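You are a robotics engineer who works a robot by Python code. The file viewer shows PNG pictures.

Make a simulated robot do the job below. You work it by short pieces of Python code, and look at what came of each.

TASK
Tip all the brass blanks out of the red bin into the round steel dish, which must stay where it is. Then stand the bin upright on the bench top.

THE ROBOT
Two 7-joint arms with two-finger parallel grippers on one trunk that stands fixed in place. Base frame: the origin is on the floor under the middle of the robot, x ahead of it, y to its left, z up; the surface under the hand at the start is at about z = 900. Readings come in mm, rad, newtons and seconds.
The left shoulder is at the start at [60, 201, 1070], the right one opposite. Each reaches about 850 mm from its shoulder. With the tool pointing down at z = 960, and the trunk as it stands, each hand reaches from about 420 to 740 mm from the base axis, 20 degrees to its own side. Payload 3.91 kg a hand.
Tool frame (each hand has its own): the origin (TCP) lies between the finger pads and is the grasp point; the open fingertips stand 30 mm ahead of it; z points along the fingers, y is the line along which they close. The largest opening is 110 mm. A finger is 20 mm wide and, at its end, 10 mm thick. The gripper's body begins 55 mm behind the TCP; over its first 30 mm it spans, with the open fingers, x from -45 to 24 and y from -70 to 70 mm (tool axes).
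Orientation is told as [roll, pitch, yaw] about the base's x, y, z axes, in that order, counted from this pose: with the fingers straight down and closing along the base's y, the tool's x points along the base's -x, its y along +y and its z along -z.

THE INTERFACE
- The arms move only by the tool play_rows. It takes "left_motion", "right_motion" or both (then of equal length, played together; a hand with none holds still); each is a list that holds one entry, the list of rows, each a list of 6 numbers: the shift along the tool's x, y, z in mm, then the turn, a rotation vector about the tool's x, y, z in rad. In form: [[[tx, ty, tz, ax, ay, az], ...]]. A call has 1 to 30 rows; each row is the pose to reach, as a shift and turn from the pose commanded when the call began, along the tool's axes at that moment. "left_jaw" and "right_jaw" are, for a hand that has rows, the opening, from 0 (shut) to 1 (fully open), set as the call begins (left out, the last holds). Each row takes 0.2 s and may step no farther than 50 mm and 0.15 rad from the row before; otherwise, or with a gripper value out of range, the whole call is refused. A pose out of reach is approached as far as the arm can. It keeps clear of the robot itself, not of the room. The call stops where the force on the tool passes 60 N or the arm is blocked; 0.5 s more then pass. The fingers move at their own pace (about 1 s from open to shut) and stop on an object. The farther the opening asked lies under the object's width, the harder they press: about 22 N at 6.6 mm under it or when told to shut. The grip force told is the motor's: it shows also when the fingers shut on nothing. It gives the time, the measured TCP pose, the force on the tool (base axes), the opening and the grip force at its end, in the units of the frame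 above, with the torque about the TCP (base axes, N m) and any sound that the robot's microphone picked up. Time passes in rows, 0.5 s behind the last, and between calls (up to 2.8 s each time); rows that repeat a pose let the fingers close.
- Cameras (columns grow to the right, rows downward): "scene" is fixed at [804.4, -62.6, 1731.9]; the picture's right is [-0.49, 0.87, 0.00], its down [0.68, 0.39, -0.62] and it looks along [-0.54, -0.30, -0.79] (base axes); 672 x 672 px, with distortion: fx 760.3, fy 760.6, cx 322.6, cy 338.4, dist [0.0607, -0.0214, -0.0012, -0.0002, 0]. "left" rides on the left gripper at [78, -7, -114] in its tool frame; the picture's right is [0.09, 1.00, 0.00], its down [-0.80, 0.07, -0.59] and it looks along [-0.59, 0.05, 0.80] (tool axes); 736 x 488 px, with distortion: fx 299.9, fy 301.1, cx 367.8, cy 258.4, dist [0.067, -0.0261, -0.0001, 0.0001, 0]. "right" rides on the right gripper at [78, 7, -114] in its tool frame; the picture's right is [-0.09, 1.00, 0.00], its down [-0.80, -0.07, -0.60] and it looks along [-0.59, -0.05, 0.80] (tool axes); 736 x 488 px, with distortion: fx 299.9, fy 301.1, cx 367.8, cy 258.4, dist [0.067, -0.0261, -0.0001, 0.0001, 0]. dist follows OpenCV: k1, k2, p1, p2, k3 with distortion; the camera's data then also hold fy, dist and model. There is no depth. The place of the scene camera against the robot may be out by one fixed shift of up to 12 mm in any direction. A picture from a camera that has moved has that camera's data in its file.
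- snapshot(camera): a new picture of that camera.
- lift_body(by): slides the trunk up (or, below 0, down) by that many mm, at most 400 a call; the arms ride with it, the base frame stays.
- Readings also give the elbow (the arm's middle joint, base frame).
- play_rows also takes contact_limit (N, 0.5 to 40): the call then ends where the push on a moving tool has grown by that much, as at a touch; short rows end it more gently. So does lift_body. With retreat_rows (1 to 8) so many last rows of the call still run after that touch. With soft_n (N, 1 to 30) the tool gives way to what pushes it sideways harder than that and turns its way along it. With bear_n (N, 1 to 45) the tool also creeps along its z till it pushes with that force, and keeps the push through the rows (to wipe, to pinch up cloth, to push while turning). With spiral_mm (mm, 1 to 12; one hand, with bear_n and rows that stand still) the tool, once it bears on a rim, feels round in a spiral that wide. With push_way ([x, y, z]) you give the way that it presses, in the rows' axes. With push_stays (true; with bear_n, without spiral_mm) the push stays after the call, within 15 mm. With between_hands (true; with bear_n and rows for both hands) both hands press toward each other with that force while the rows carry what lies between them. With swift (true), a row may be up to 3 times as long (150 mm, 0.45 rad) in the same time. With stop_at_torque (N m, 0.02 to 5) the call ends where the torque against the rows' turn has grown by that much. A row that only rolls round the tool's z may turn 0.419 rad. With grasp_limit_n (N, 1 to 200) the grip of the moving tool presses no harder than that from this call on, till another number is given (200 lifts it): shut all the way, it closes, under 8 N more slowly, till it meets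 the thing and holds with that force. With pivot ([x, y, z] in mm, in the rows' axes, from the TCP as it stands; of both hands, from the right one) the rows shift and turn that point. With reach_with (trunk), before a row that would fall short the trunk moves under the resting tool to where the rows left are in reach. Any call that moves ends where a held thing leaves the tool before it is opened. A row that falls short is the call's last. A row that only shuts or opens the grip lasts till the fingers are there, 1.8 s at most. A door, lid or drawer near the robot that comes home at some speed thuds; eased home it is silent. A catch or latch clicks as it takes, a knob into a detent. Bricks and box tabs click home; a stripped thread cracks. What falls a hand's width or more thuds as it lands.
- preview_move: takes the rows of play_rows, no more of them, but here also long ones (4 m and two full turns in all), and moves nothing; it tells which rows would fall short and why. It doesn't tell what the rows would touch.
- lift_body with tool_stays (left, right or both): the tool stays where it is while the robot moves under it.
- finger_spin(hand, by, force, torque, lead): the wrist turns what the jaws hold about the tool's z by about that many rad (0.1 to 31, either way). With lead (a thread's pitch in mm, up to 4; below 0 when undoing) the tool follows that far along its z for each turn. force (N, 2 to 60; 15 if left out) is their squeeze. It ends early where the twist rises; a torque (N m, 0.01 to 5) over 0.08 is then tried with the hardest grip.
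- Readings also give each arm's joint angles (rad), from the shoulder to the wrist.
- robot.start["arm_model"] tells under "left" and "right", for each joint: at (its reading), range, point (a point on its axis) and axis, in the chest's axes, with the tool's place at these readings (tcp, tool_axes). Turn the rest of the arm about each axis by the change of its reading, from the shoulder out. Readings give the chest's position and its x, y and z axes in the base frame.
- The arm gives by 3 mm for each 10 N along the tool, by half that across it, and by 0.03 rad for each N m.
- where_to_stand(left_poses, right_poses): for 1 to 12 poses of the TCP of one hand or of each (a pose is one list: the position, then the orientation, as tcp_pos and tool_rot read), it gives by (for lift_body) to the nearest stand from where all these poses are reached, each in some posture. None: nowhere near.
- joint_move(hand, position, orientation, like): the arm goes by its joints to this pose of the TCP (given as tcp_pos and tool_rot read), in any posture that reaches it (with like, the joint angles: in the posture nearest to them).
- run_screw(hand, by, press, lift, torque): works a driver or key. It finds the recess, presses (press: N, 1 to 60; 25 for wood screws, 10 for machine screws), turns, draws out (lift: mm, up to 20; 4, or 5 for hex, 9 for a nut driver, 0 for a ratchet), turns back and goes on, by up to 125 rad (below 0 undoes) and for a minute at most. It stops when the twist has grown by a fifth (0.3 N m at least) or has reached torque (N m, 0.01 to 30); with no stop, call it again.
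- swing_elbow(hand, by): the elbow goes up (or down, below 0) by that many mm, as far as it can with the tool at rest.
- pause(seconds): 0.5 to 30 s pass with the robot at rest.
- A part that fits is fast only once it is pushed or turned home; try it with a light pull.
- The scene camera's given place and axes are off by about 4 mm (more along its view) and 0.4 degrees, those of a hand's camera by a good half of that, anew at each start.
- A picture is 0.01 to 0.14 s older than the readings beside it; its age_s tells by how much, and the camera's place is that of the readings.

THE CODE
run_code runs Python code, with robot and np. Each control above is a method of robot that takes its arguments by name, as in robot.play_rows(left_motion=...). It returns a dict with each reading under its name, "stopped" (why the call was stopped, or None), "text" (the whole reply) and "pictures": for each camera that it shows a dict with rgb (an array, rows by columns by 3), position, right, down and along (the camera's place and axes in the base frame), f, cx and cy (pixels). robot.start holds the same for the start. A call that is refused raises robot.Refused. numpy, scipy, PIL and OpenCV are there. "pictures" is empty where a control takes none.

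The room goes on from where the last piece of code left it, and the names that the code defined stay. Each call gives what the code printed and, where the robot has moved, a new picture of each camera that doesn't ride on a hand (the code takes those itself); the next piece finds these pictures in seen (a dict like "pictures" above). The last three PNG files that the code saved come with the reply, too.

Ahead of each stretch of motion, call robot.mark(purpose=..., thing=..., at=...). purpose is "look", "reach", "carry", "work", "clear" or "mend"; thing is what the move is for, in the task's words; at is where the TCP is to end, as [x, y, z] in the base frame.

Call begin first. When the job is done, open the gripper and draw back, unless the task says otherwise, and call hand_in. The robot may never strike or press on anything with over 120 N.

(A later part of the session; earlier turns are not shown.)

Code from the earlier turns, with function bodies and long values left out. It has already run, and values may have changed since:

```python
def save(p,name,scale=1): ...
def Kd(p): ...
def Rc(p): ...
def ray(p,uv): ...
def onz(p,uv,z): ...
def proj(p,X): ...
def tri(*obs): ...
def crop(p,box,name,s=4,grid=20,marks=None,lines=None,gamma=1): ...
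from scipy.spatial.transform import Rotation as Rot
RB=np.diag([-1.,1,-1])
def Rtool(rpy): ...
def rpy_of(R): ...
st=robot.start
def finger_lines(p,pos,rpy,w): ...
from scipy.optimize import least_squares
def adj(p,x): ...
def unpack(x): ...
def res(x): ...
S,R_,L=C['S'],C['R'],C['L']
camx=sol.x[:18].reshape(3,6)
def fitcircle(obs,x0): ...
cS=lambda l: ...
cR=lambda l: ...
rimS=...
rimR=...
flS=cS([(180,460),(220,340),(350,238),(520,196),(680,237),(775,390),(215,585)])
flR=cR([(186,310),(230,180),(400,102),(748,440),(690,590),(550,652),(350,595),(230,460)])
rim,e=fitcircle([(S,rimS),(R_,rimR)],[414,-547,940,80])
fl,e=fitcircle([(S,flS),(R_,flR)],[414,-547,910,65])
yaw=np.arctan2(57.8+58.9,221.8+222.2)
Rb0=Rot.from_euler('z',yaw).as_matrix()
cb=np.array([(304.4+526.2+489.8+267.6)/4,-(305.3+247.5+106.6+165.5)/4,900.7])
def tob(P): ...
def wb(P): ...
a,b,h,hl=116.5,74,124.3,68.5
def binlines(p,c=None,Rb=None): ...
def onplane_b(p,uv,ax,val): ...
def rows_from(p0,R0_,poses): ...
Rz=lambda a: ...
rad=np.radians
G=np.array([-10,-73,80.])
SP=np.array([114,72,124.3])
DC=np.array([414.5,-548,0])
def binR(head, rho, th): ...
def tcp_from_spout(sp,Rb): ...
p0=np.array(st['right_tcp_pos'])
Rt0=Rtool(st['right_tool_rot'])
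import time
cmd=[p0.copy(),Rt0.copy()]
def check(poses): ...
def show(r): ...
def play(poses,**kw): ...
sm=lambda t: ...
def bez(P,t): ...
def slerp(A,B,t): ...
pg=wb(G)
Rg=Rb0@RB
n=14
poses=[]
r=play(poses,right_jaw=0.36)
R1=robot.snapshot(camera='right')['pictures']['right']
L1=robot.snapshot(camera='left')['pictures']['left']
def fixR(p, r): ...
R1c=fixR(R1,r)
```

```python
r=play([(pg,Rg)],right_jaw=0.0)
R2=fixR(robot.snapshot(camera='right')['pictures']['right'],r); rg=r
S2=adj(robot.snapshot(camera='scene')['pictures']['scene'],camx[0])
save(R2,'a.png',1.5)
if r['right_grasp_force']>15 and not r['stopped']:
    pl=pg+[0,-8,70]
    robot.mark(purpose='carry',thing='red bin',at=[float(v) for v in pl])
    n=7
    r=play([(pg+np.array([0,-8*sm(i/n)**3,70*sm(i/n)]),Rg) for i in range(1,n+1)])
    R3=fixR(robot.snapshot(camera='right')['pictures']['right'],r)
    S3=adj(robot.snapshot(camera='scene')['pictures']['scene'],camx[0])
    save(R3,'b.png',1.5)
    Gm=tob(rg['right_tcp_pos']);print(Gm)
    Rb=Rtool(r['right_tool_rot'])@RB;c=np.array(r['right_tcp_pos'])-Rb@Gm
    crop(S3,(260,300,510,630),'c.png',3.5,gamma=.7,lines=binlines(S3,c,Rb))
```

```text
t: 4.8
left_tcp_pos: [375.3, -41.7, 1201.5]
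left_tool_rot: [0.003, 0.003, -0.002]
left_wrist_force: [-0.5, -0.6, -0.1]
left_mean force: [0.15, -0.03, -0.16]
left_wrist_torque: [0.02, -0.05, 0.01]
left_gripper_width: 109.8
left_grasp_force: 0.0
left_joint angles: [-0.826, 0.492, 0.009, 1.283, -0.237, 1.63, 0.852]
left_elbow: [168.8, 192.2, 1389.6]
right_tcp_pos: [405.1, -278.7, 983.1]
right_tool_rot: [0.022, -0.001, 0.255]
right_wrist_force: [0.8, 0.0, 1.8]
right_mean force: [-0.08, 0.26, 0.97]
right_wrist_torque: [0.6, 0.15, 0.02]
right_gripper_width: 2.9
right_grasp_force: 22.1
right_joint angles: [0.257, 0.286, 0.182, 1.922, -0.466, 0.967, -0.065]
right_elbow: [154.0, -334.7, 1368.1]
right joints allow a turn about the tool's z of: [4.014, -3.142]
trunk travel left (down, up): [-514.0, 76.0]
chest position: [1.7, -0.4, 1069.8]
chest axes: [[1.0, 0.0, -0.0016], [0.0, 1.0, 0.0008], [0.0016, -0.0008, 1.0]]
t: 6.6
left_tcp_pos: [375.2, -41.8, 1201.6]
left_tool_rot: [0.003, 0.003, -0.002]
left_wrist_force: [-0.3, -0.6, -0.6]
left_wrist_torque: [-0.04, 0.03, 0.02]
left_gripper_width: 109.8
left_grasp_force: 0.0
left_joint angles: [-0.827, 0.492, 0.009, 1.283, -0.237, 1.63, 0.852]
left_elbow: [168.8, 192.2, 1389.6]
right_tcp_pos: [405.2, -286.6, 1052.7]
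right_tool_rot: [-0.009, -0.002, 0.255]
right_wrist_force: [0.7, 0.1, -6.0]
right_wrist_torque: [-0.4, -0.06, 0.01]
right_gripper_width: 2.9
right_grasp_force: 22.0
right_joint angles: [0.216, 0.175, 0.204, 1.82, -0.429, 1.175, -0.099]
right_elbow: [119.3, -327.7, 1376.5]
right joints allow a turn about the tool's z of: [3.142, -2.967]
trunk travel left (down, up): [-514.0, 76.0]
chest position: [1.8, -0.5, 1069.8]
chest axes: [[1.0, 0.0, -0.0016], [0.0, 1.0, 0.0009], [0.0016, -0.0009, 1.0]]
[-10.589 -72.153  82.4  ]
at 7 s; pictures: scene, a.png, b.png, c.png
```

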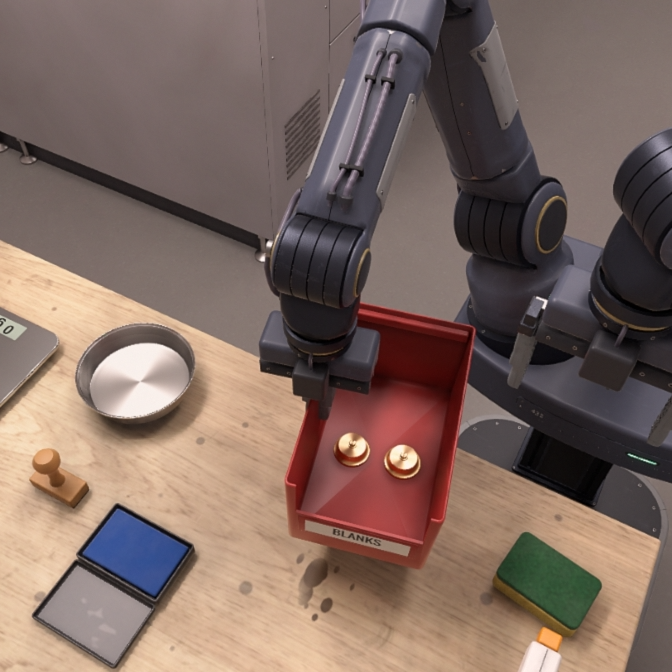

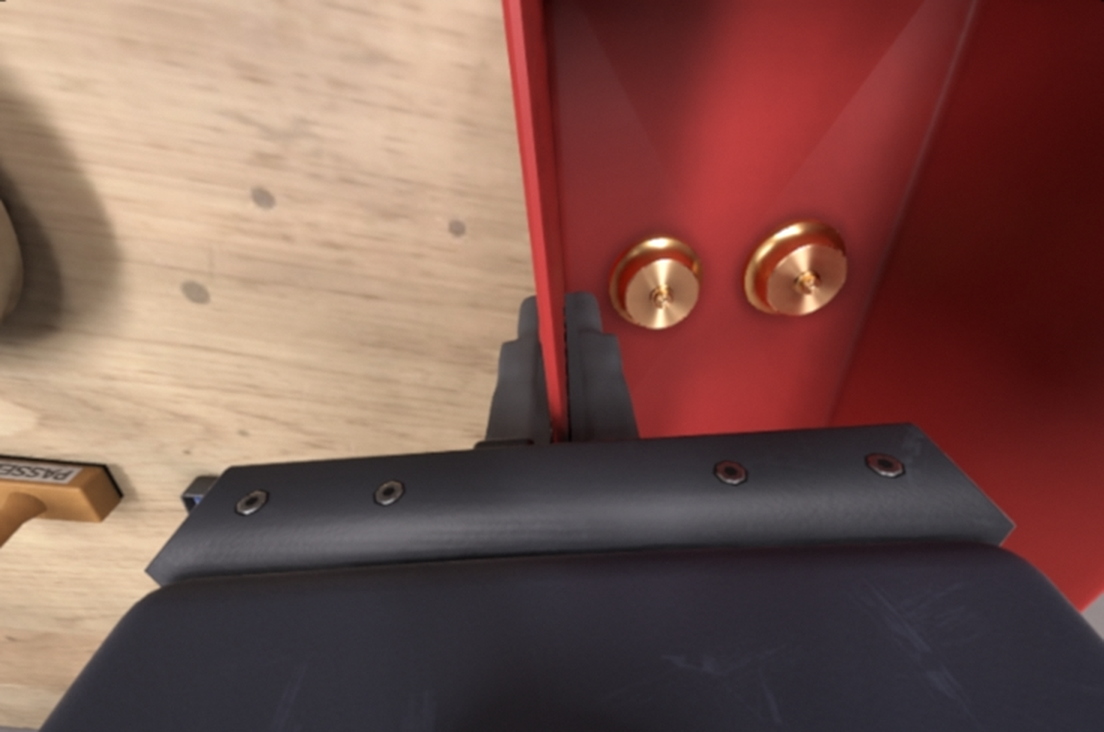

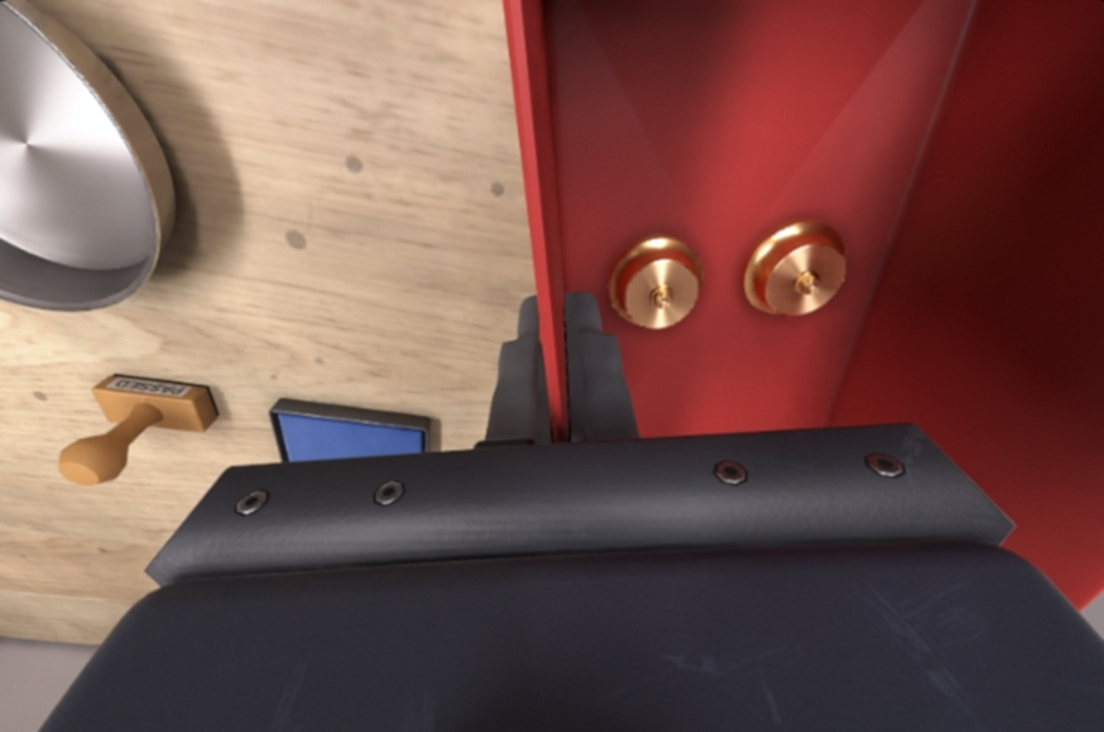

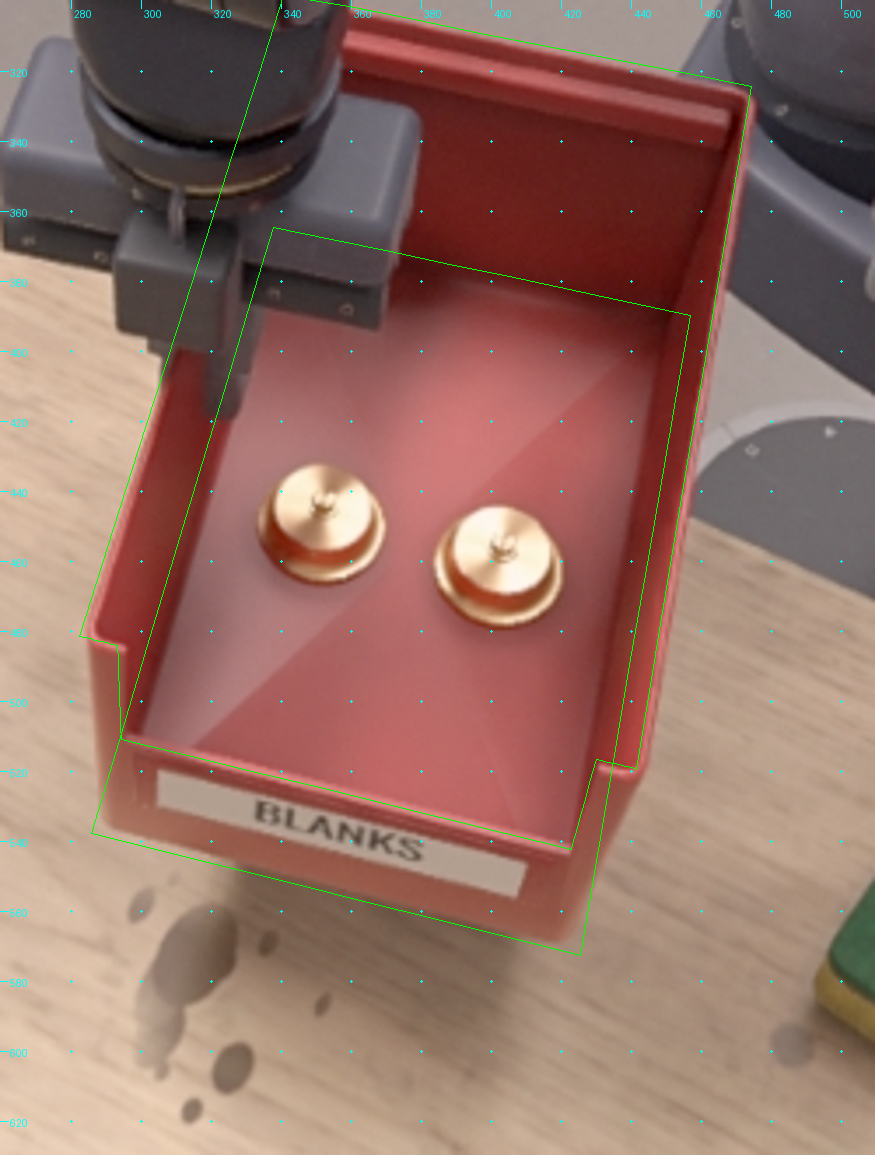

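```python
Rtb=Rb0.T@Rtool(rg['right_tool_rot'])   # tool axes in the bin frame
class Sim:
    def __init__(s,rhos,offd=-15,offl=5,seed=0,rate=.3):
        g=np.random.default_rng(seed);s.N=N=len(rhos);s.rho=rad(np.array(rhos,float));s.rate=rate
        s.mu=g.uniform(.2,.6,N);s.hat=g.random(N)<.5;s.fl=g.random(N)<.6
        s.th=rad(66);s.offd=offd;s.offl=offl
        an=np.arange(14)*2*np.pi/14;ring=lambda r,z:np.stack([r*np.cos(an),r*np.sin(an),z+0*an],1)
        s.rt=np.where(s.hat,.0157,.0205)
        s.P=np.array([np.vstack([ring(.0205,-.0065),ring(rt,.0075),ring(.011,.0075)[::2],ring(.011,-.0065)[::2],[[0,0,.0075],[0,0,-.0065]]]) for rt in s.rt])
        s.Rr=Rot.from_euler('z',-s.rho[:,None]).as_matrix()
        B,c=s.pose();s.x=np.stack([c+B@np.array([.093,.050,.0096]),c+B@np.array([.0515,.050,.0096])],1)
        s.R=np.stack([B@Rot.from_euler('z',g.random((N,1))*6).as_matrix() for _ in(0,1)],1);s.v=s.x*0;s.w=s.x*0;s.land=np.full((N,2,5),np.nan)
        lo=np.array([[-.12,-.08,-.01],[-.12,.071,-.01],[.1135,-.08,-.01],[.1135,.0635,0]]);hi=np.array([[.12,.077,.003],[.1165,.076,.1243],[.119,.076,.0685],[.119,.076,.1243]])
        s.bc=(lo+hi)/2;s.bh=(hi-lo)/2
    def pose(s):
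        B=Rot.from_euler('y',s.th).as_matrix()@s.Rr
        z=np.interp(np.degrees(s.th),[60,75,90,100,110],[1.02,.985,.955,.944,.940])
        s.sp=np.array([s.offd/1e3,-s.offl/1e3,z]);return B,s.sp-B@(SP/1e3)
    def step(s,dt=3e-4):
        m=.13;I=1.9e-5;sp0=s.sp;wr=s.rate*(s.th<rad(138));s.th+=wr*dt;B,c=s.pose();vsp=(s.sp-sp0)/dt
        rr=s.P[:,None]@s.R.transpose(0,1,3,2);W=s.x[:,:,None]+rr
        F=np.zeros_like(s.x);F[...,2]=-m*9.81;T=np.zeros_like(F);cs=[]
        Q=(W-c[:,None,None])@B[:,None];D=Q[...,None,:]-s.bc;pen=s.bh-np.abs(D)
        ins=(pen[...,0]>0)&(pen[...,1]>0)&(pen[...,2]>0);ins[~s.fl,:,:,3]=False
        i,j,k,l=np.nonzero(ins)
        if len(i):
            pp=pen[i,j,k,l];ax=pp.argmin(1);n=B[i,:,ax]*np.sign(D[i,j,k,l,ax])[:,None]
            cs.append((i,j,k,pp.min(1),n,vsp+np.cross([0,wr,0],W[i,j,k]-s.sp),np.zeros(len(i),bool)))
        rh=np.hypot(W[...,0],W[...,1]);z=W[...,2]
        fz=np.where(rh<.07,.914,.9007);i,j,k=np.nonzero(z<fz)
        if len(i):cs.append((i,j,k,(fz-z)[i,j,k],np.tile([0,0,1.],(len(i),1)),np.zeros((len(i),3)),np.zeros(len(i),bool)))
        pw=(rh-.0636)*.94-(z-.914)*.34;i,j,k=np.nonzero((pw>0)&(pw<.006)&(z<.9415))
        if len(i):
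            q=W[i,j,k];n=np.c_[-.94*q[:,:2]/rh[i,j,k][:,None],.34+0*i];cs.append((i,j,k,pw[i,j,k],n,0*n,np.zeros(len(i),bool)))
        O=(W-s.x[:,::-1,None])@s.R[:,::-1];ro=np.hypot(O[...,0],O[...,1])+1e-9
        pr=.0205+(s.rt[:,None,None]-.0205)*(O[...,2]+.0065)/.014-ro;pz=.0078-np.abs(O[...,2]-.0005)
        i,j,k=np.nonzero((pr>0)&(pz>0))
        if len(i):
            o=O[i,j,k];side=pr[i,j,k]<pz[i,j,k];nl=np.where(side[:,None],np.c_[o[:,:2]/ro[i,j,k][:,None],0*i],np.c_[0*i,0*i,np.sign(o[:,2])])
            n=(s.R[i,1-j]@nl[:,:,None])[:,:,0];cs.append((i,j,k,np.minimum(pr,pz)[i,j,k],n,s.v[i,1-j]+np.cross(s.w[i,1-j],W[i,j,k]-s.x[i,1-j]),np.ones(len(i),bool)))
        if cs:
            i,j,k,d,n,vo,oth=[np.concatenate(a) for a in zip(*cs)]
            r_=rr[i,j,k];vr=s.v[i,j]+np.cross(s.w[i,j],r_)-vo;vn=(vr*n).sum(1);vt=vr-vn[:,None]*n;sp=np.linalg.norm(vt,axis=1)+1e-9
            cnt=np.bincount(i*2+j,minlength=2*s.N)[i*2+j]
            fn=np.maximum(15000*d-np.minimum(30,200/cnt)*vn,0);ft=np.minimum(s.mu[i]*fn,120/cnt*sp)
            f=fn[:,None]*n-(ft/sp)[:,None]*vt
            np.add.at(F,(i,j),f);np.add.at(T,(i,j),np.cross(r_,f))
            if oth.any():
                i,j,k,f=i[oth],j[oth],k[oth],f[oth];np.add.at(F,(i,1-j),-f);np.add.at(T,(i,1-j),np.cross(W[i,j,k]-s.x[i,1-j],-f))
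        s.v+=F/m*dt;s.w+=T/I*dt;s.x=s.x+s.v*dt
        s.R=Rot.from_rotvec(s.w.reshape(-1,3)*dt).as_matrix().reshape(s.N,2,3,3)@s.R
        new=(s.x[...,2]<.936)&np.isnan(s.land[...,0])
        if new.any(): s.land[new]=np.c_[s.x[new][:,:2]*1e3,s.v[new][:,:2],np.full(new.sum(),np.degrees(s.th))]
sim=Sim([45]*10+[57]*10+[68]*10)
t0=time.time();ns=0
while time.time()-t0<50 and ns<15500: sim.step();ns+=1
print(ns,np.degrees(sim.th))
def rep(sim):
    for n in range(sim.N): print(round(np.degrees(sim.rho[n])),round(sim.mu[n],2),int(sim.hat[n]),int(sim.fl[n]),sim.land[n].round(1).tolist(),(np.hypot(sim.x[n,:,0],sim.x[n,:,1])*1e3).round())
rep(sim)
```

```text
15500 138.0018872407017
45 0.45 0 1 [[1.3, -33.7, 0.4, -0.4, 122.0], [29.8, 1.4, 0.7, 0.0, 119.9]] [43. 41.]
45 0.31 1 1 [[-14.9, -20.3, 0.3, 0.1, 118.8], [9.4, -2.7, 0.4, -0.1, 116.2]] [43. 42.]
45 0.22 1 1 [[-12.9, -17.7, 0.1, 0.2, 115.3], [8.6, -4.6, 0.3, -0.1, 109.6]] [18. 46.]
45 0.21 0 1 [[8.5, -26.3, 0.5, -0.2, 115.7], [0.5, -34.2, 0.5, -0.4, 113.2]] [43. 56.]
45 0.53 0 1 [[-6.4, -36.7, 0.3, -0.2, 119.2], [28.1, -1.6, 0.6, -0.1, 117.0]] [43. 47.]
45 0.57 1 0 [[-17.2, -25.0, 0.3, -0.3, 127.5], [-24.4, -32.1, 0.2, -0.2, 125.1]] [33. 15.]
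45 0.44 1 1 [[-24.0, -27.4, 0.2, -0.0, 122.0], [-16.0, -29.7, 0.2, -0.0, 118.9]] [40. 42.]
45 0.49 0 0 [[-8.0, -36.3, 0.3, -0.5, 120.6], [2.3, -15.6, 0.4, -0.5, 118.4]] [35. 54.]
45 0.42 0 1 [[3.8, -19.5, 0.4, -0.2, 121.7], [4.9, -16.7, 0.5, -0.2, 119.0]] [43. 53.]
45 0.57 1 1 [[-12.1, -29.2, 0.1, 0.0, 128.0], [-13.3, -40.3, 0.2, -0.2, 126.1]] [33. 52.]
57 0.53 0 0 [[-9.8, -32.1, 0.0, -0.3, 119.1], [-0.8, -13.7, 0.4, -0.4, 116.7]] [43. 40.]
57 0.2 1 0 [[-7.0, -19.9, 0.0, -0.0, 114.8], [-31.3, -27.3, 0.3, -0.4, 110.1]] [16. 48.]
57 0.54 0 1 [[1.6, -17.5, 0.3, -0.2, 119.5], [14.9, 4.3, 0.5, -0.1, 117.2]] [42. 47.]
57 0.21 1 0 [[-16.2, -28.5, 0.1, 0.0, 115.4], [-25.4, -26.5, 0.3, -0.4, 113.3]] [24. 51.]
57 0.49 1 1 [[-9.5, -28.5, 0.1, -0.2, 131.8], [1.5, -0.7, 0.2, -0.1, 112.2]] [41.  1.]
57 0.27 0 1 [[-0.0, -13.6, -0.0, 0.1, 119.1], [11.6, -29.0, 0.5, -0.4, 116.1]] [ 8. 43.]
57 0.55 1 0 [[-9.2, -16.5, 0.4, -0.3, 124.6], [-11.7, -24.7, 0.3, -0.2, 121.1]] [40. 29.]
57 0.42 0 0 [[-9.4, -20.4, 0.2, -0.1, 121.5], [-2.2, -17.9, 0.5, -0.5, 119.5]] [43. 41.]
57 0.32 1 0 [[-6.5, -41.5, 0.1, -0.3, 122.1], [-37.2, -27.5, 0.2, -0.3, 105.2]] [48. 23.]
57 0.37 0 1 [[3.3, -10.0, 0.4, 0.0, 118.7], [19.7, 5.4, 0.6, 0.0, 116.8]] [21. 43.]
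68 0.21 0 0 [[1.3, -24.6, 0.5, -0.2, 115.5], [16.7, -24.6, 0.6, -0.5, 113.9]] [19. 43.]
68 0.25 1 1 [[9.4, -11.8, 0.1, -0.1, 113.4], [4.5, 0.1, 0.2, -0.1, 107.3]] [16. 43.]
68 0.47 0 1 [[0.7, -11.7, 0.0, -0.2, 122.8], [10.0, 9.4, 0.5, -0.0, 120.3]] [12. 47.]
68 0.46 1 0 [[nan, nan, nan, nan, nan], [-3.9, -17.6, 0.3, -0.3, 116.4]] [ 6. 17.]
68 0.45 1 1 [[6.0, 5.5, 0.3, -0.0, 121.9], [6.9, 6.7, 0.3, -0.0, 118.6]] [21. 48.]
68 0.35 1 0 [[-10.2, -21.2, 0.2, 0.0, 118.1], [-23.3, -26.9, 0.3, -0.3, 109.8]] [10. 53.]
68 0.6 1 0 [[-2.7, -11.7, 0.3, -0.2, 130.0], [5.5, 2.6, 0.3, -0.2, 125.7]] [27. 43.]
68 0.59 0 0 [[17.9, -38.7, 0.1, -0.4, 123.9], [11.7, 10.3, 0.4, -0.2, 121.3]] [42. 43.]
68 0.47 1 1 [[7.0, 6.8, 0.3, -0.0, 126.8], [4.8, 1.9, 0.3, -0.1, 118.1]] [ 7. 47.]
68 0.46 1 0 [[4.7, -20.4, 0.4, -0.2, 128.9], [-17.6, -22.3, 0.2, -0.2, 111.3]] [54. 43.]
at 7 s; pictures: none, as the robot has not moved
```

```python
rho=65;head=100
Hd=Rz(rad(head));spxy=DC+Hd@[-12,7,0]
def tcp_of(sp,Rb): return sp+Rb@(Gm-SP),Rb@Rtb
def bin_of(p,Rt): Rb=Rt@Rtb.T;return p-Rb@Gm,Rb
from scipy.interpolate import PchipInterpolator as PC
zsp=PC([0,30,60,75,90,100,110,120,128,135,142],[1110,1085,1026,992,959,947,942,941,942,956,982])
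def pourpose(th,dz=0): return tcp_of(spxy+[0,0,float(zsp(th))+dz],binR(head,rho,th))
gx=np.linspace(-117,117,60);gy=np.linspace(-75,75,40);gz=np.linspace(0,124.5,32)
BP=np.array([[x,y,0] for x in gx for y in gy]+[[x,y,z] for x in gx for y in(-75,75) for z in gz]+[[x,y,z] for x in(-117,117) for y in gy for z in gz if x<0 or z<70 or abs(y)>63])
an=np.linspace(0,2*np.pi,120);RIM=np.c_[414.4+76*np.cos(an),-548.2+76*np.sin(an),942+0*an]
STAMP=np.array([[578,-539,z] for z in range(900,962,5)])
from scipy.spatial import cKDTree
def clear(p,Rt):
    c,Rb=bin_of(p,Rt);W=c+BP@Rb.T;T=cKDTree(W)
    return dict(minz=W[:,2].min().round(),rim=T.query(RIM)[0].min().round(),stamp=(T.query(STAMP)[0].min()-18).round(),lf=T.query([[375,-105,1172],[300,-60,1300]])[0].min().round(),wrist=(p-205*Rt[:,2]).round())
pa,Ra=cmd[0].copy(),cmd[1].copy();pe,Re=pourpose(60)
LC=np.array([116,74,0.])
ca,Rba=bin_of(pa,Ra);ce,Rbe=bin_of(pe,Re);la=ca+Rba@LC;le=ce+Rbe@LC
n=24;carry=[]
for i in range(1,n+1):
    t=i/n;s=sm(t);Rb=slerp(Rba,Rbe,s)
    l=la+(le-la)*s+[0,0,24*np.sin(np.pi*s**.7)]
    carry.append((l+Rb@(Gm-LC),Rb@Rtb))
print(check(carry))
for q in carry[1::2]:print(q[0].round(),clear(*q))
for th in(65,70,80,85,90,95,100,105,110,120,128,135,142):print(th,pourpose(th)[0].round(),clear(*pourpose(th)))
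print(robot.preview_move(right_motion=[rows_from(pa,Ra,carry[1::2]+[pourpose(t) for t in range(65,143,7)])])['text'])
```

```text
(np.float64(26.86596400583498), 0.06727559164967357)
[ 406. -297. 1059.] {'minz': np.float64(970.0), 'rim': np.float64(166.0), 'stamp': np.float64(255.0), 'lf': np.float64(89.0), 'wrist': array([ 406., -293., 1264.])}
[ 405. -323. 1075.] {'minz': np.float64(976.0), 'rim': np.float64(142.0), 'stamp': np.float64(229.0), 'lf': np.float64(97.0), 'wrist': array([ 405., -307., 1280.])}
[ 405. -361. 1095.] {'minz': np.float64(982.0), 'rim': np.float64(115.0), 'stamp': np.float64(192.0), 'lf': np.float64(119.0), 'wrist': array([ 404., -328., 1298.])}
[ 403. -408. 1116.] {'minz': np.float64(986.0), 'rim': np.float64(103.0), 'stamp': np.float64(152.0), 'lf': np.float64(155.0), 'wrist': array([ 402., -353., 1314.])}
[ 401. -458. 1134.] {'minz': np.float64(987.0), 'rim': np.float64(100.0), 'stamp': np.float64(117.0), 'lf': np.float64(199.0), 'wrist': array([ 397., -380., 1324.])}
[ 399. -509. 1148.] {'minz': np.float64(985.0), 'rim': np.float64(77.0), 'stamp': np.float64(100.0), 'lf': np.float64(248.0), 'wrist': array([ 392., -408., 1327.])}
[ 396. -557. 1158.] {'minz': np.float64(981.0), 'rim': np.float64(44.0), 'stamp': np.float64(96.0), 'lf': np.float64(300.0), 'wrist': array([ 384., -435., 1322.])}
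[ 392. -602. 1163.] {'minz': np.float64(975.0), 'rim': np.float64(48.0), 'stamp': np.float64(102.0), 'lf': np.float64(352.0), 'wrist': array([ 376., -461., 1312.])}
[ 388. -640. 1165.] {'minz': np.float64(969.0), 'rim': np.float64(45.0), 'stamp': np.float64(121.0), 'lf': np.float64(401.0), 'wrist': array([ 367., -485., 1298.])}
[ 384. -670. 1165.] {'minz': np.float64(965.0), 'rim': np.float64(23.0), 'stamp': np.float64(140.0), 'lf': np.float64(442.0), 'wrist': array([ 359., -504., 1284.])}
[ 382. -689. 1164.] {'minz': np.float64(962.0), 'rim': np.float64(33.0), 'stamp': np.float64(151.0), 'lf': np.float64(469.0), 'wrist': array([ 354., -518., 1274.])}
[ 381. -696. 1164.] {'minz': np.float64(960.0), 'rim': np.float64(37.0), 'stamp': np.float64(156.0), 'lf': np.float64(479.0), 'wrist': array([ 352., -523., 1270.])}
65 [ 379. -684. 1163.] {'minz': np.float64(959.0), 'rim': np.float64(35.0), 'stamp': np.float64(154.0), 'lf': np.float64(483.0), 'wrist': array([ 348., -502., 1254.])}
70 [ 376. -671. 1161.] {'minz': np.float64(957.0), 'rim': np.float64(32.0), 'stamp': np.float64(151.0), 'lf': np.float64(487.0), 'wrist': array([ 345., -482., 1235.])}
80 [ 371. -642. 1153.] {'minz': np.float64(955.0), 'rim': np.float64(23.0), 'stamp': np.float64(147.0), 'lf': np.float64(482.0), 'wrist': array([ 338., -444., 1193.])}
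85 [ 369. -627. 1147.] {'minz': np.float64(954.0), 'rim': np.float64(17.0), 'stamp': np.float64(143.0), 'lf': np.float64(471.0), 'wrist': array([ 335., -426., 1169.])}
90 [ 366. -611. 1142.] {'minz': np.float64(955.0), 'rim': np.float64(13.0), 'stamp': np.float64(140.0), 'lf': np.float64(460.0), 'wrist': array([ 332., -409., 1146.])}
95 [ 363. -595. 1138.] {'minz': np.float64(948.0), 'rim': np.float64(12.0), 'stamp': np.float64(137.0), 'lf': np.float64(447.0), 'wrist': array([ 329., -394., 1125.])}
100 [ 360. -579. 1135.] {'minz': np.float64(943.0), 'rim': np.float64(12.0), 'stamp': np.float64(135.0), 'lf': np.float64(434.0), 'wrist': array([ 327., -380., 1103.])}
105 [ 357. -563. 1132.] {'minz': np.float64(940.0), 'rim': np.float64(14.0), 'stamp': np.float64(134.0), 'lf': np.float64(420.0), 'wrist': array([ 324., -367., 1083.])}
110 [ 354. -547. 1129.] {'minz': np.float64(938.0), 'rim': np.float64(18.0), 'stamp': np.float64(133.0), 'lf': np.float64(407.0), 'wrist': array([ 322., -356., 1062.])}
120 [ 349. -516. 1121.] {'minz': np.float64(937.0), 'rim': np.float64(22.0), 'stamp': np.float64(133.0), 'lf': np.float64(381.0), 'wrist': array([ 319., -338., 1022.])}
128 [ 345. -491. 1112.] {'minz': np.float64(939.0), 'rim': np.float64(21.0), 'stamp': np.float64(134.0), 'lf': np.float64(362.0), 'wrist': array([ 318., -330.,  989.])}
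135 [ 341. -472. 1115.] {'minz': np.float64(953.0), 'rim': np.float64(33.0), 'stamp': np.float64(141.0), 'lf': np.float64(346.0), 'wrist': array([ 317., -326.,  973.])}
142 [ 338. -453. 1128.] {'minz': np.float64(979.0), 'rim': np.float64(55.0), 'stamp': np.float64(148.0), 'lf': np.float64(330.0), 'wrist': array([ 317., -325.,  969.])}
every row is in reach
at 7 s; pictures: scene
```

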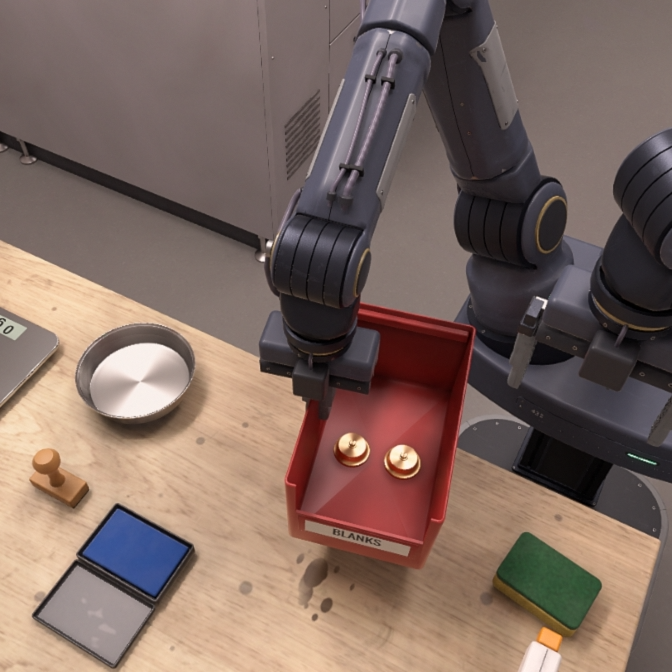

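```python
pe,Re=pourpose(60,6);ce,Rbe=bin_of(pe,Re);le=ce+Rbe@LC
n=24;carry=[]
for i in range(1,n+1):
    s=sm(i/n);Rb=slerp(Rba,Rbe,s)
    l=la+(le-la)*s+[0,0,22*np.sin(np.pi*s**.7)]
    carry.append((l+Rb@(Gm-LC),Rb@Rtb))
robot.mark(purpose='carry',thing='red bin',at=[float(v) for v in pe])
r=play(carry)
def look(r,box=(0,130,330,460),s=3.5):
    Rp=fixR(robot.snapshot(camera='right')['pictures']['right'],r)
    Sp=adj(robot.snapshot(camera='scene')['pictures']['scene'],camx[0])
    c,Rb=bin_of(np.array(r['right_tcp_pos']),Rtool(r['right_tool_rot']))
    print('spout',c+Rb@SP,'tilt',np.degrees(np.arccos(Rb[2,2])))
    crop(Sp,box,'a.png',s,gamma=.75,grid=0,lines=binlines(Sp,c,Rb));crop(Rp,(0,0,736,488),'b.png',1.5,grid=0,gamma=.8)
    return Sp,Rp
S4,R4=look(r);print(spxy)
```

```text
t: 11.8
left_tcp_pos: [375.1, -42.0, 1201.6]
left_tool_rot: [0.003, 0.003, -0.002]
left_wrist_force: [0.3, 0.5, -0.3]
left_wrist_torque: [0.02, 0.0, 0.01]
left_gripper_width: 109.8
left_grasp_force: 0.0
left_joint angles: [-0.826, 0.49, 0.009, 1.285, -0.237, 1.628, 0.85]
left_elbow: [167.6, 193.4, 1388.1]
right_tcp_pos: [379.0, -694.3, 1172.2]
right_tool_rot: [-0.979, 0.373, 0.405]
right_wrist_force: [-0.6, -1.0, -5.7]
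right_wrist_torque: [-0.06, -0.03, -0.02]
right_gripper_width: 2.9
right_grasp_force: 21.1
right_joint angles: [0.531, 0.171, -0.161, 1.485, -1.339, 0.737, -0.593]
right_elbow: [107.5, -344.0, 1374.3]
right joints allow a turn about the tool's z of: [3.491, -2.443]
trunk travel left (down, up): [-514.0, 76.0]
chest position: [2.3, -2.2, 1070.1]
chest axes: [[1.0, 0.0, -0.0015], [0.0, 1.0, 0.0017], [0.0015, -0.0017, 1.0]]
spout [ 407.692 -558.971 1034.646] tilt 59.867481293869176
[ 409.69  -561.033    0.   ]
at 12 s; pictures: scene, a.png, b.png
```

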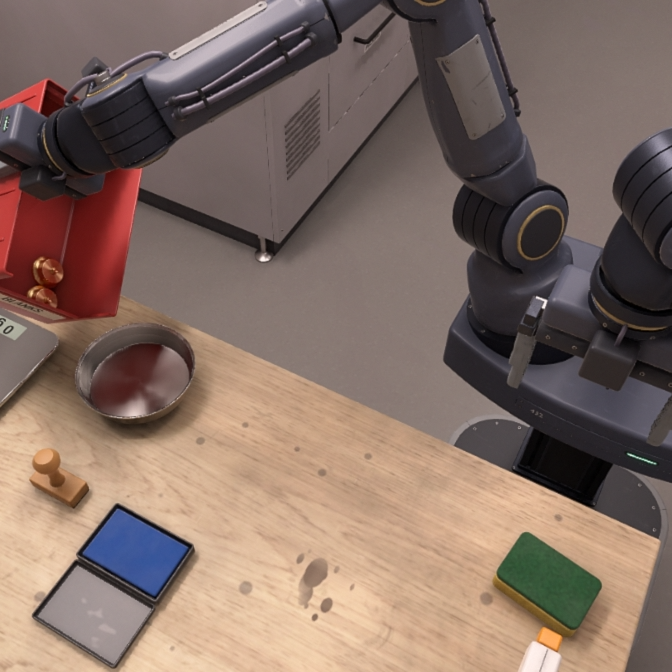

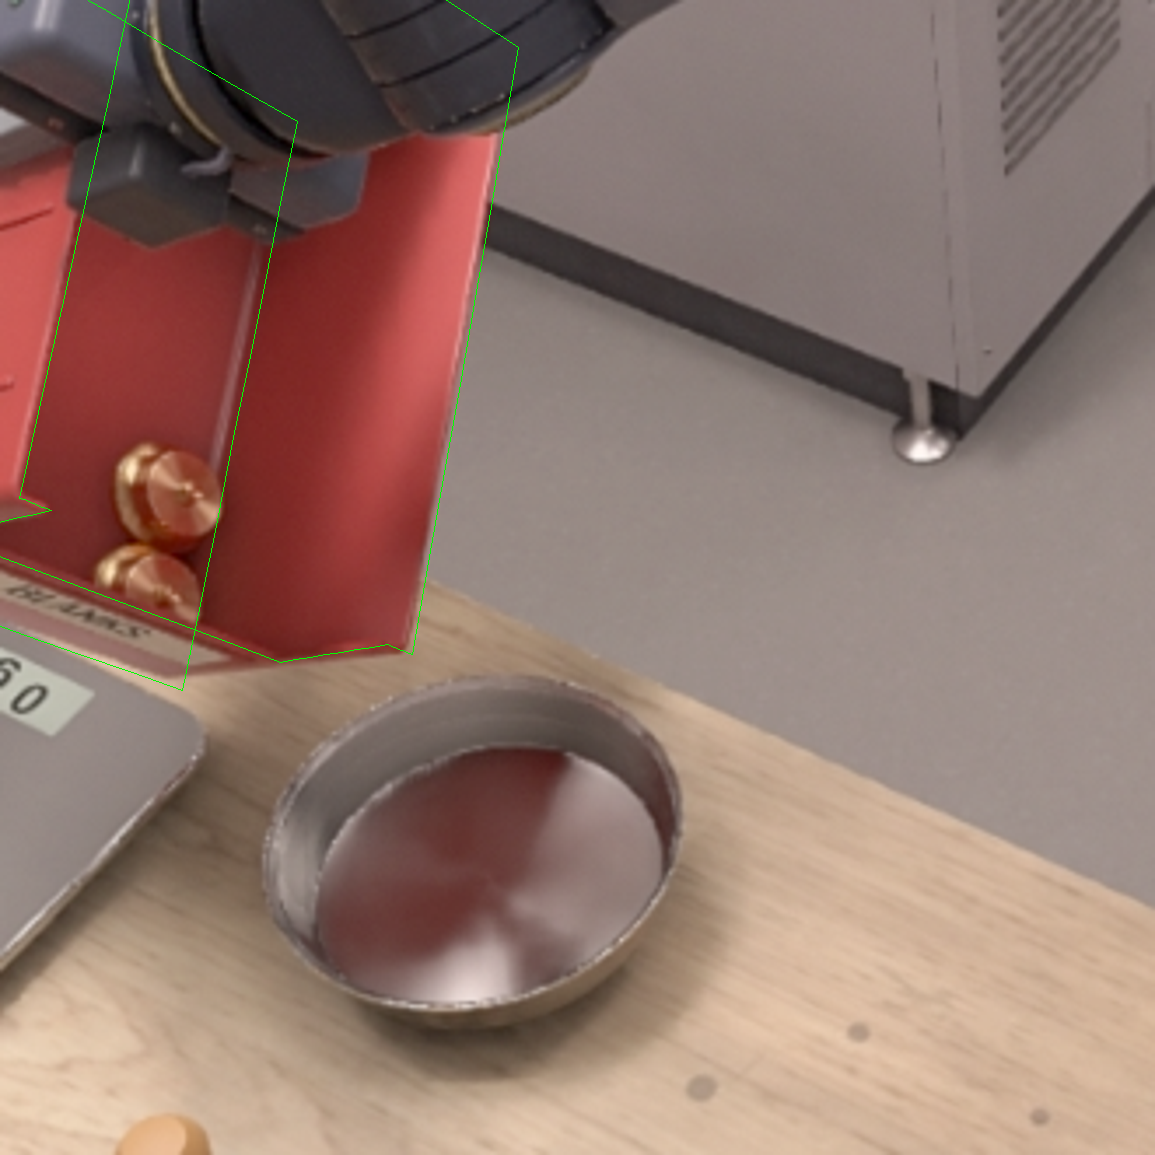

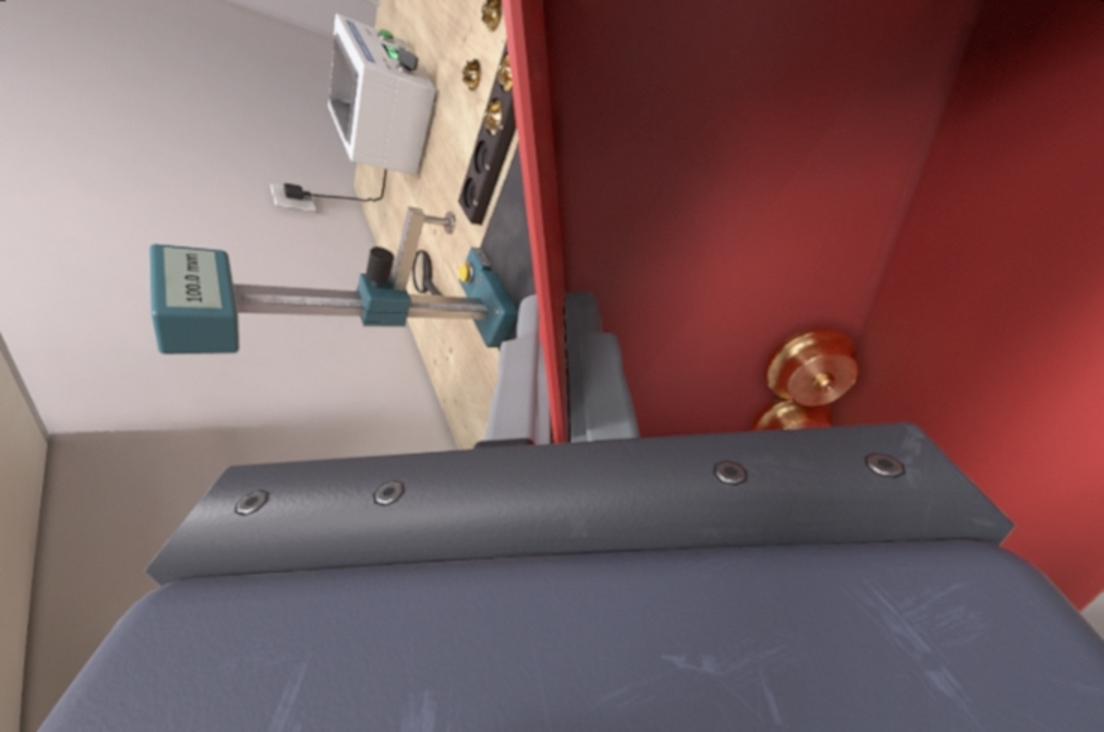

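```python
thf=PC([0,1,3,12,20,28,30],[60,61.2,67,95,111,123.5,125])
pour=[pourpose(float(thf(i)),6*(1-sm(i/8))) for i in range(1,31)]
print(check(pour))
pv=robot.preview_move(right_motion=[rows_from(cmd[0],cmd[1],pour)])['text'];print(pv)
if 'every row' in pv:
    robot.mark(purpose='work',thing='brass blanks into the round steel dish',at=[float(v) for v in pour[-1][0]])
    r=play(pour)
    S5,R5=look(r,(20,180,300,460),4)
```

```text
(np.float64(10.97852150960932), 0.0583726267736858)
every row is in reach
t: 18.1
left_tcp_pos: [375.4, -41.8, 1201.3]
left_tool_rot: [0.003, 0.003, -0.002]
left_wrist_force: [0.2, 0.0, 0.4]
left_wrist_torque: [0.0, -0.01, 0.01]
left_gripper_width: 109.8
left_grasp_force: 0.1
left_joint angles: [-0.827, 0.492, 0.009, 1.281, -0.237, 1.632, 0.852]
left_elbow: [169.9, 193.8, 1388.7]
right_tcp_pos: [344.5, -498.7, 1116.0]
right_tool_rot: [-2.207, 0.357, -0.089]
right_wrist_force: [1.2, 0.0, -3.9]
right_wrist_torque: [0.26, -0.07, 0.02]
right_gripper_width: 2.9
right_grasp_force: 22.7
right_joint angles: [-0.007, 0.71, -0.618, 2.206, -2.225, 2.005, 1.038]
right_elbow: [278.3, -288.4, 1312.1]
right joints allow a turn about the tool's z of: [1.92, -3.142]
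trunk travel left (down, up): [-514.0, 76.0]
chest position: [1.1, -1.3, 1068.5]
chest axes: [[1.0, 0.0, -0.0019], [0.0, 1.0, 0.001], [0.0019, -0.001, 1.0]]
spout [ 406.966 -559.778  941.57 ] tilt 124.99312416218032
at 18 s; pictures: scene, a.png, b.png
```

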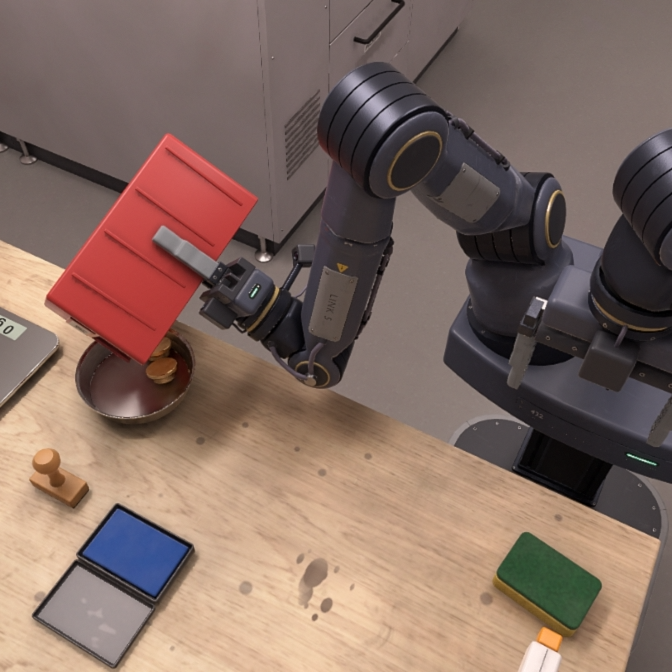

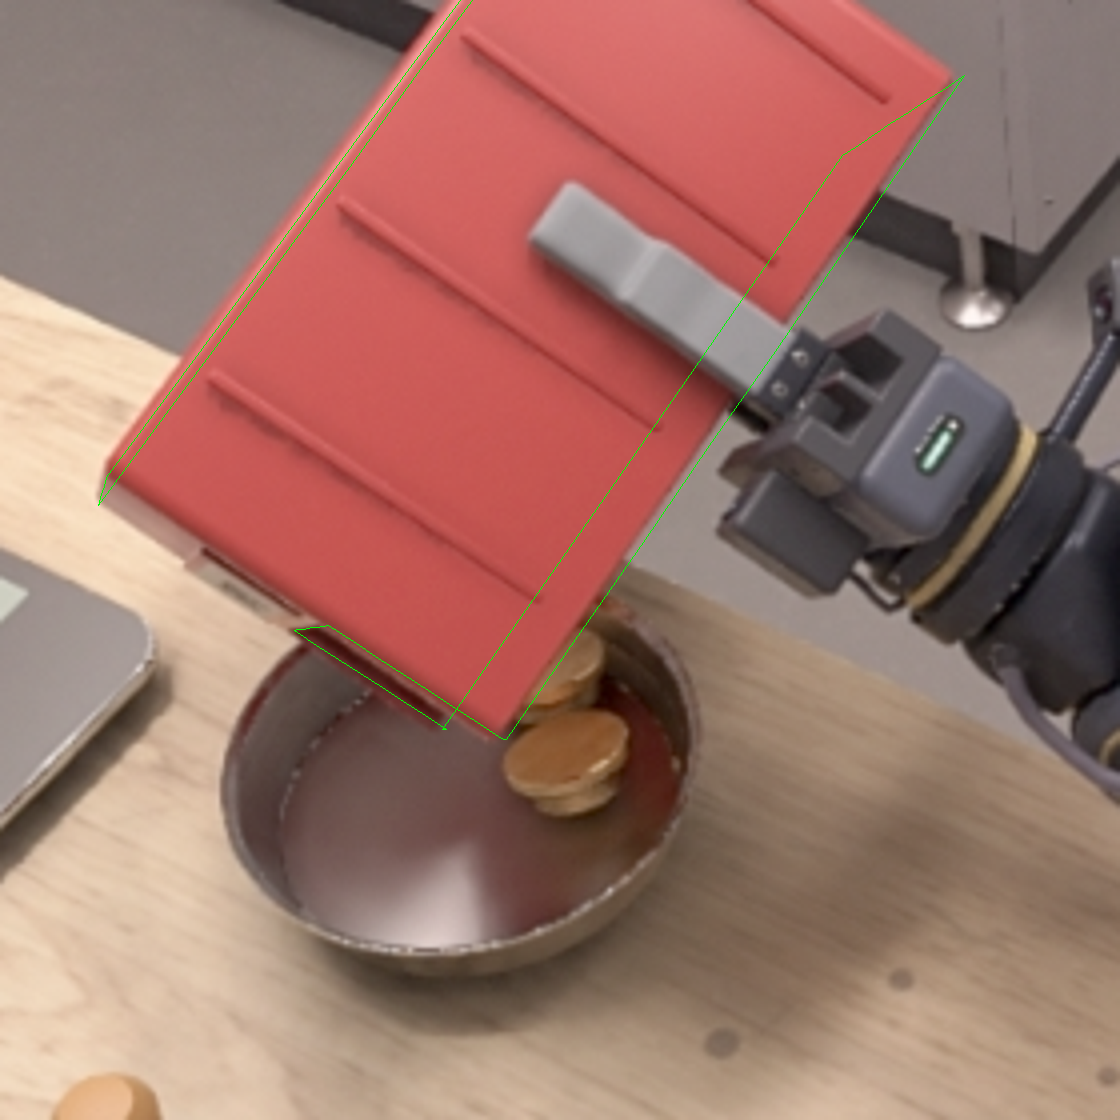

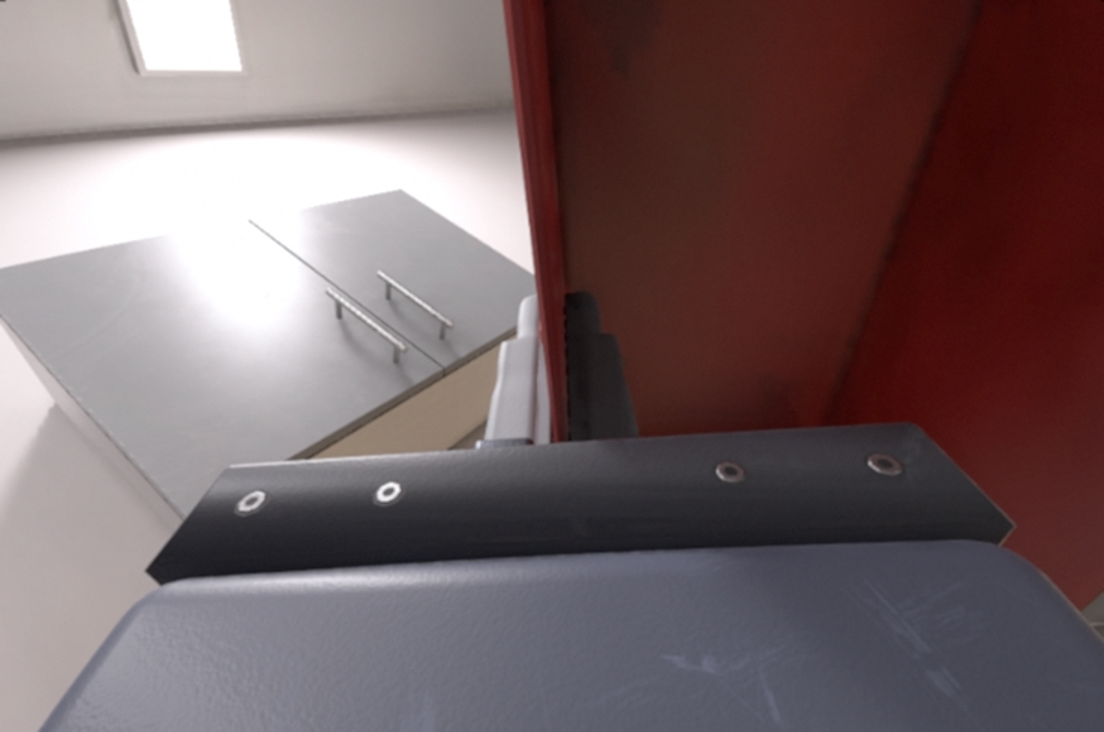

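```python
cf=np.array([447,-215,900.7]);pf=cf+Rb0@Gm;Rf=Rb0@Rtb
print([ (cf+Rb0@[x,y,0]).round() for x in(-117,117) for y in(-75,75)])
pa,Ra=cmd[0].copy(),cmd[1].copy()
n=28;back=[]
for i in range(1,n+1):
    t=i/n;s=sm(t)
    p=bez([pa,pa+[0,-25,105],[400,-450,1200],pf+[-5,-12,150],pf+[0,0,80],pf+[0,0,5]],s)
    back.append((p,slerp(Ra,Rf,sm(t/.86))))
print(check(back))
for q in back:print(q[0].round(),{k:(float(v) if k!='wrist' else v) for k,v in clear(*q).items()})
print(robot.preview_move(right_motion=[rows_from(pa,Ra,back)])['text'])
```

```text
[array([ 353., -317.,  901.]), array([ 315., -172.,  901.]), array([ 579., -258.,  901.]), array([ 541., -113.,  901.])]
(np.float64(25.47179794325119), 0.13663252835379505)
[ 346. -501. 1118.] {'minz': 939.0, 'rim': 23.0, 'stamp': 134.0, 'lf': 369.0, 'wrist': array([ 318., -332., 1005.])}
[ 346. -502. 1123.] {'minz': 943.0, 'rim': 26.0, 'stamp': 135.0, 'lf': 368.0, 'wrist': array([ 319., -329., 1016.])}
[ 347. -503. 1131.] {'minz': 948.0, 'rim': 32.0, 'stamp': 137.0, 'lf': 367.0, 'wrist': array([ 320., -325., 1033.])}
[ 348. -504. 1141.] {'minz': 956.0, 'rim': 39.0, 'stamp': 138.0, 'lf': 365.0, 'wrist': array([ 323., -320., 1055.])}
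[ 350. -504. 1151.] {'minz': 964.0, 'rim': 45.0, 'stamp': 138.0, 'lf': 362.0, 'wrist': array([ 326., -313., 1081.])}
[ 353. -502. 1161.] {'minz': 973.0, 'rim': 44.0, 'stamp': 137.0, 'lf': 356.0, 'wrist': array([ 331., -304., 1110.])}
[ 357. -497. 1170.] {'minz': 982.0, 'rim': 41.0, 'stamp': 133.0, 'lf': 349.0, 'wrist': array([ 337., -295., 1140.])}
[ 363. -489. 1176.] {'minz': 992.0, 'rim': 51.0, 'stamp': 127.0, 'lf': 340.0, 'wrist': array([ 345., -285., 1170.])}
[ 370. -478. 1180.] {'minz': 993.0, 'rim': 55.0, 'stamp': 117.0, 'lf': 328.0, 'wrist': array([ 355., -274., 1199.])}
[ 378. -463. 1180.] {'minz': 987.0, 'rim': 47.0, 'stamp': 112.0, 'lf': 315.0, 'wrist': array([ 365., -264., 1226.])}
[ 387. -446. 1177.] {'minz': 980.0, 'rim': 45.0, 'stamp': 116.0, 'lf': 281.0, 'wrist': array([ 377., -255., 1249.])}
[ 397. -427. 1172.] {'minz': 974.0, 'rim': 67.0, 'stamp': 128.0, 'lf': 246.0, 'wrist': array([ 389., -247., 1269.])}
[ 407. -407. 1163.] {'minz': 969.0, 'rim': 98.0, 'stamp': 141.0, 'lf': 212.0, 'wrist': array([ 400., -241., 1283.])}
[ 416. -386. 1152.] {'minz': 965.0, 'rim': 123.0, 'stamp': 150.0, 'lf': 182.0, 'wrist': array([ 411., -238., 1293.])}
[ 424. -366. 1138.] {'minz': 961.0, 'rim': 136.0, 'stamp': 161.0, 'lf': 157.0, 'wrist': array([ 422., -237., 1298.])}
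[ 432. -347. 1124.] {'minz': 958.0, 'rim': 138.0, 'stamp': 176.0, 'lf': 136.0, 'wrist': array([ 430., -240., 1298.])}
[ 439. -331. 1108.] {'minz': 956.0, 'rim': 134.0, 'stamp': 192.0, 'lf': 122.0, 'wrist': array([ 438., -245., 1294.])}
[ 444. -318. 1092.] {'minz': 954.0, 'rim': 135.0, 'stamp': 207.0, 'lf': 113.0, 'wrist': array([ 444., -252., 1286.])}
[ 448. -307. 1076.] {'minz': 952.0, 'rim': 139.0, 'stamp': 220.0, 'lf': 108.0, 'wrist': array([ 448., -261., 1276.])}
[ 451. -300. 1060.] {'minz': 950.0, 'rim': 144.0, 'stamp': 231.0, 'lf': 108.0, 'wrist': array([ 451., -270., 1263.])}
[ 453. -294. 1045.] {'minz': 946.0, 'rim': 150.0, 'stamp': 240.0, 'lf': 111.0, 'wrist': array([ 454., -279., 1250.])}
[ 454. -291. 1032.] {'minz': 941.0, 'rim': 156.0, 'stamp': 247.0, 'lf': 116.0, 'wrist': array([ 455., -286., 1237.])}
[ 455. -289. 1019.] {'minz': 935.0, 'rim': 161.0, 'stamp': 251.0, 'lf': 123.0, 'wrist': array([ 455., -291., 1224.])}
[ 455. -288. 1009.] {'minz': 926.0, 'rim': 162.0, 'stamp': 253.0, 'lf': 131.0, 'wrist': array([ 456., -292., 1214.])}
[ 455. -288. 1000.] {'minz': 918.0, 'rim': 163.0, 'stamp': 254.0, 'lf': 139.0, 'wrist': array([ 456., -292., 1205.])}
[ 455. -288.  994.] {'minz': 911.0, 'rim': 163.0, 'stamp': 254.0, 'lf': 145.0, 'wrist': array([ 456., -292., 1199.])}
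[ 455. -287.  990.] {'minz': 907.0, 'rim': 163.0, 'stamp': 254.0, 'lf': 149.0, 'wrist': array([ 456., -292., 1194.])}
[ 455. -287.  988.] {'minz': 906.0, 'rim': 163.0, 'stamp': 254.0, 'lf': 150.0, 'wrist': array([ 456., -292., 1193.])}
every row is in reach
at 18 s; pictures: scene
```

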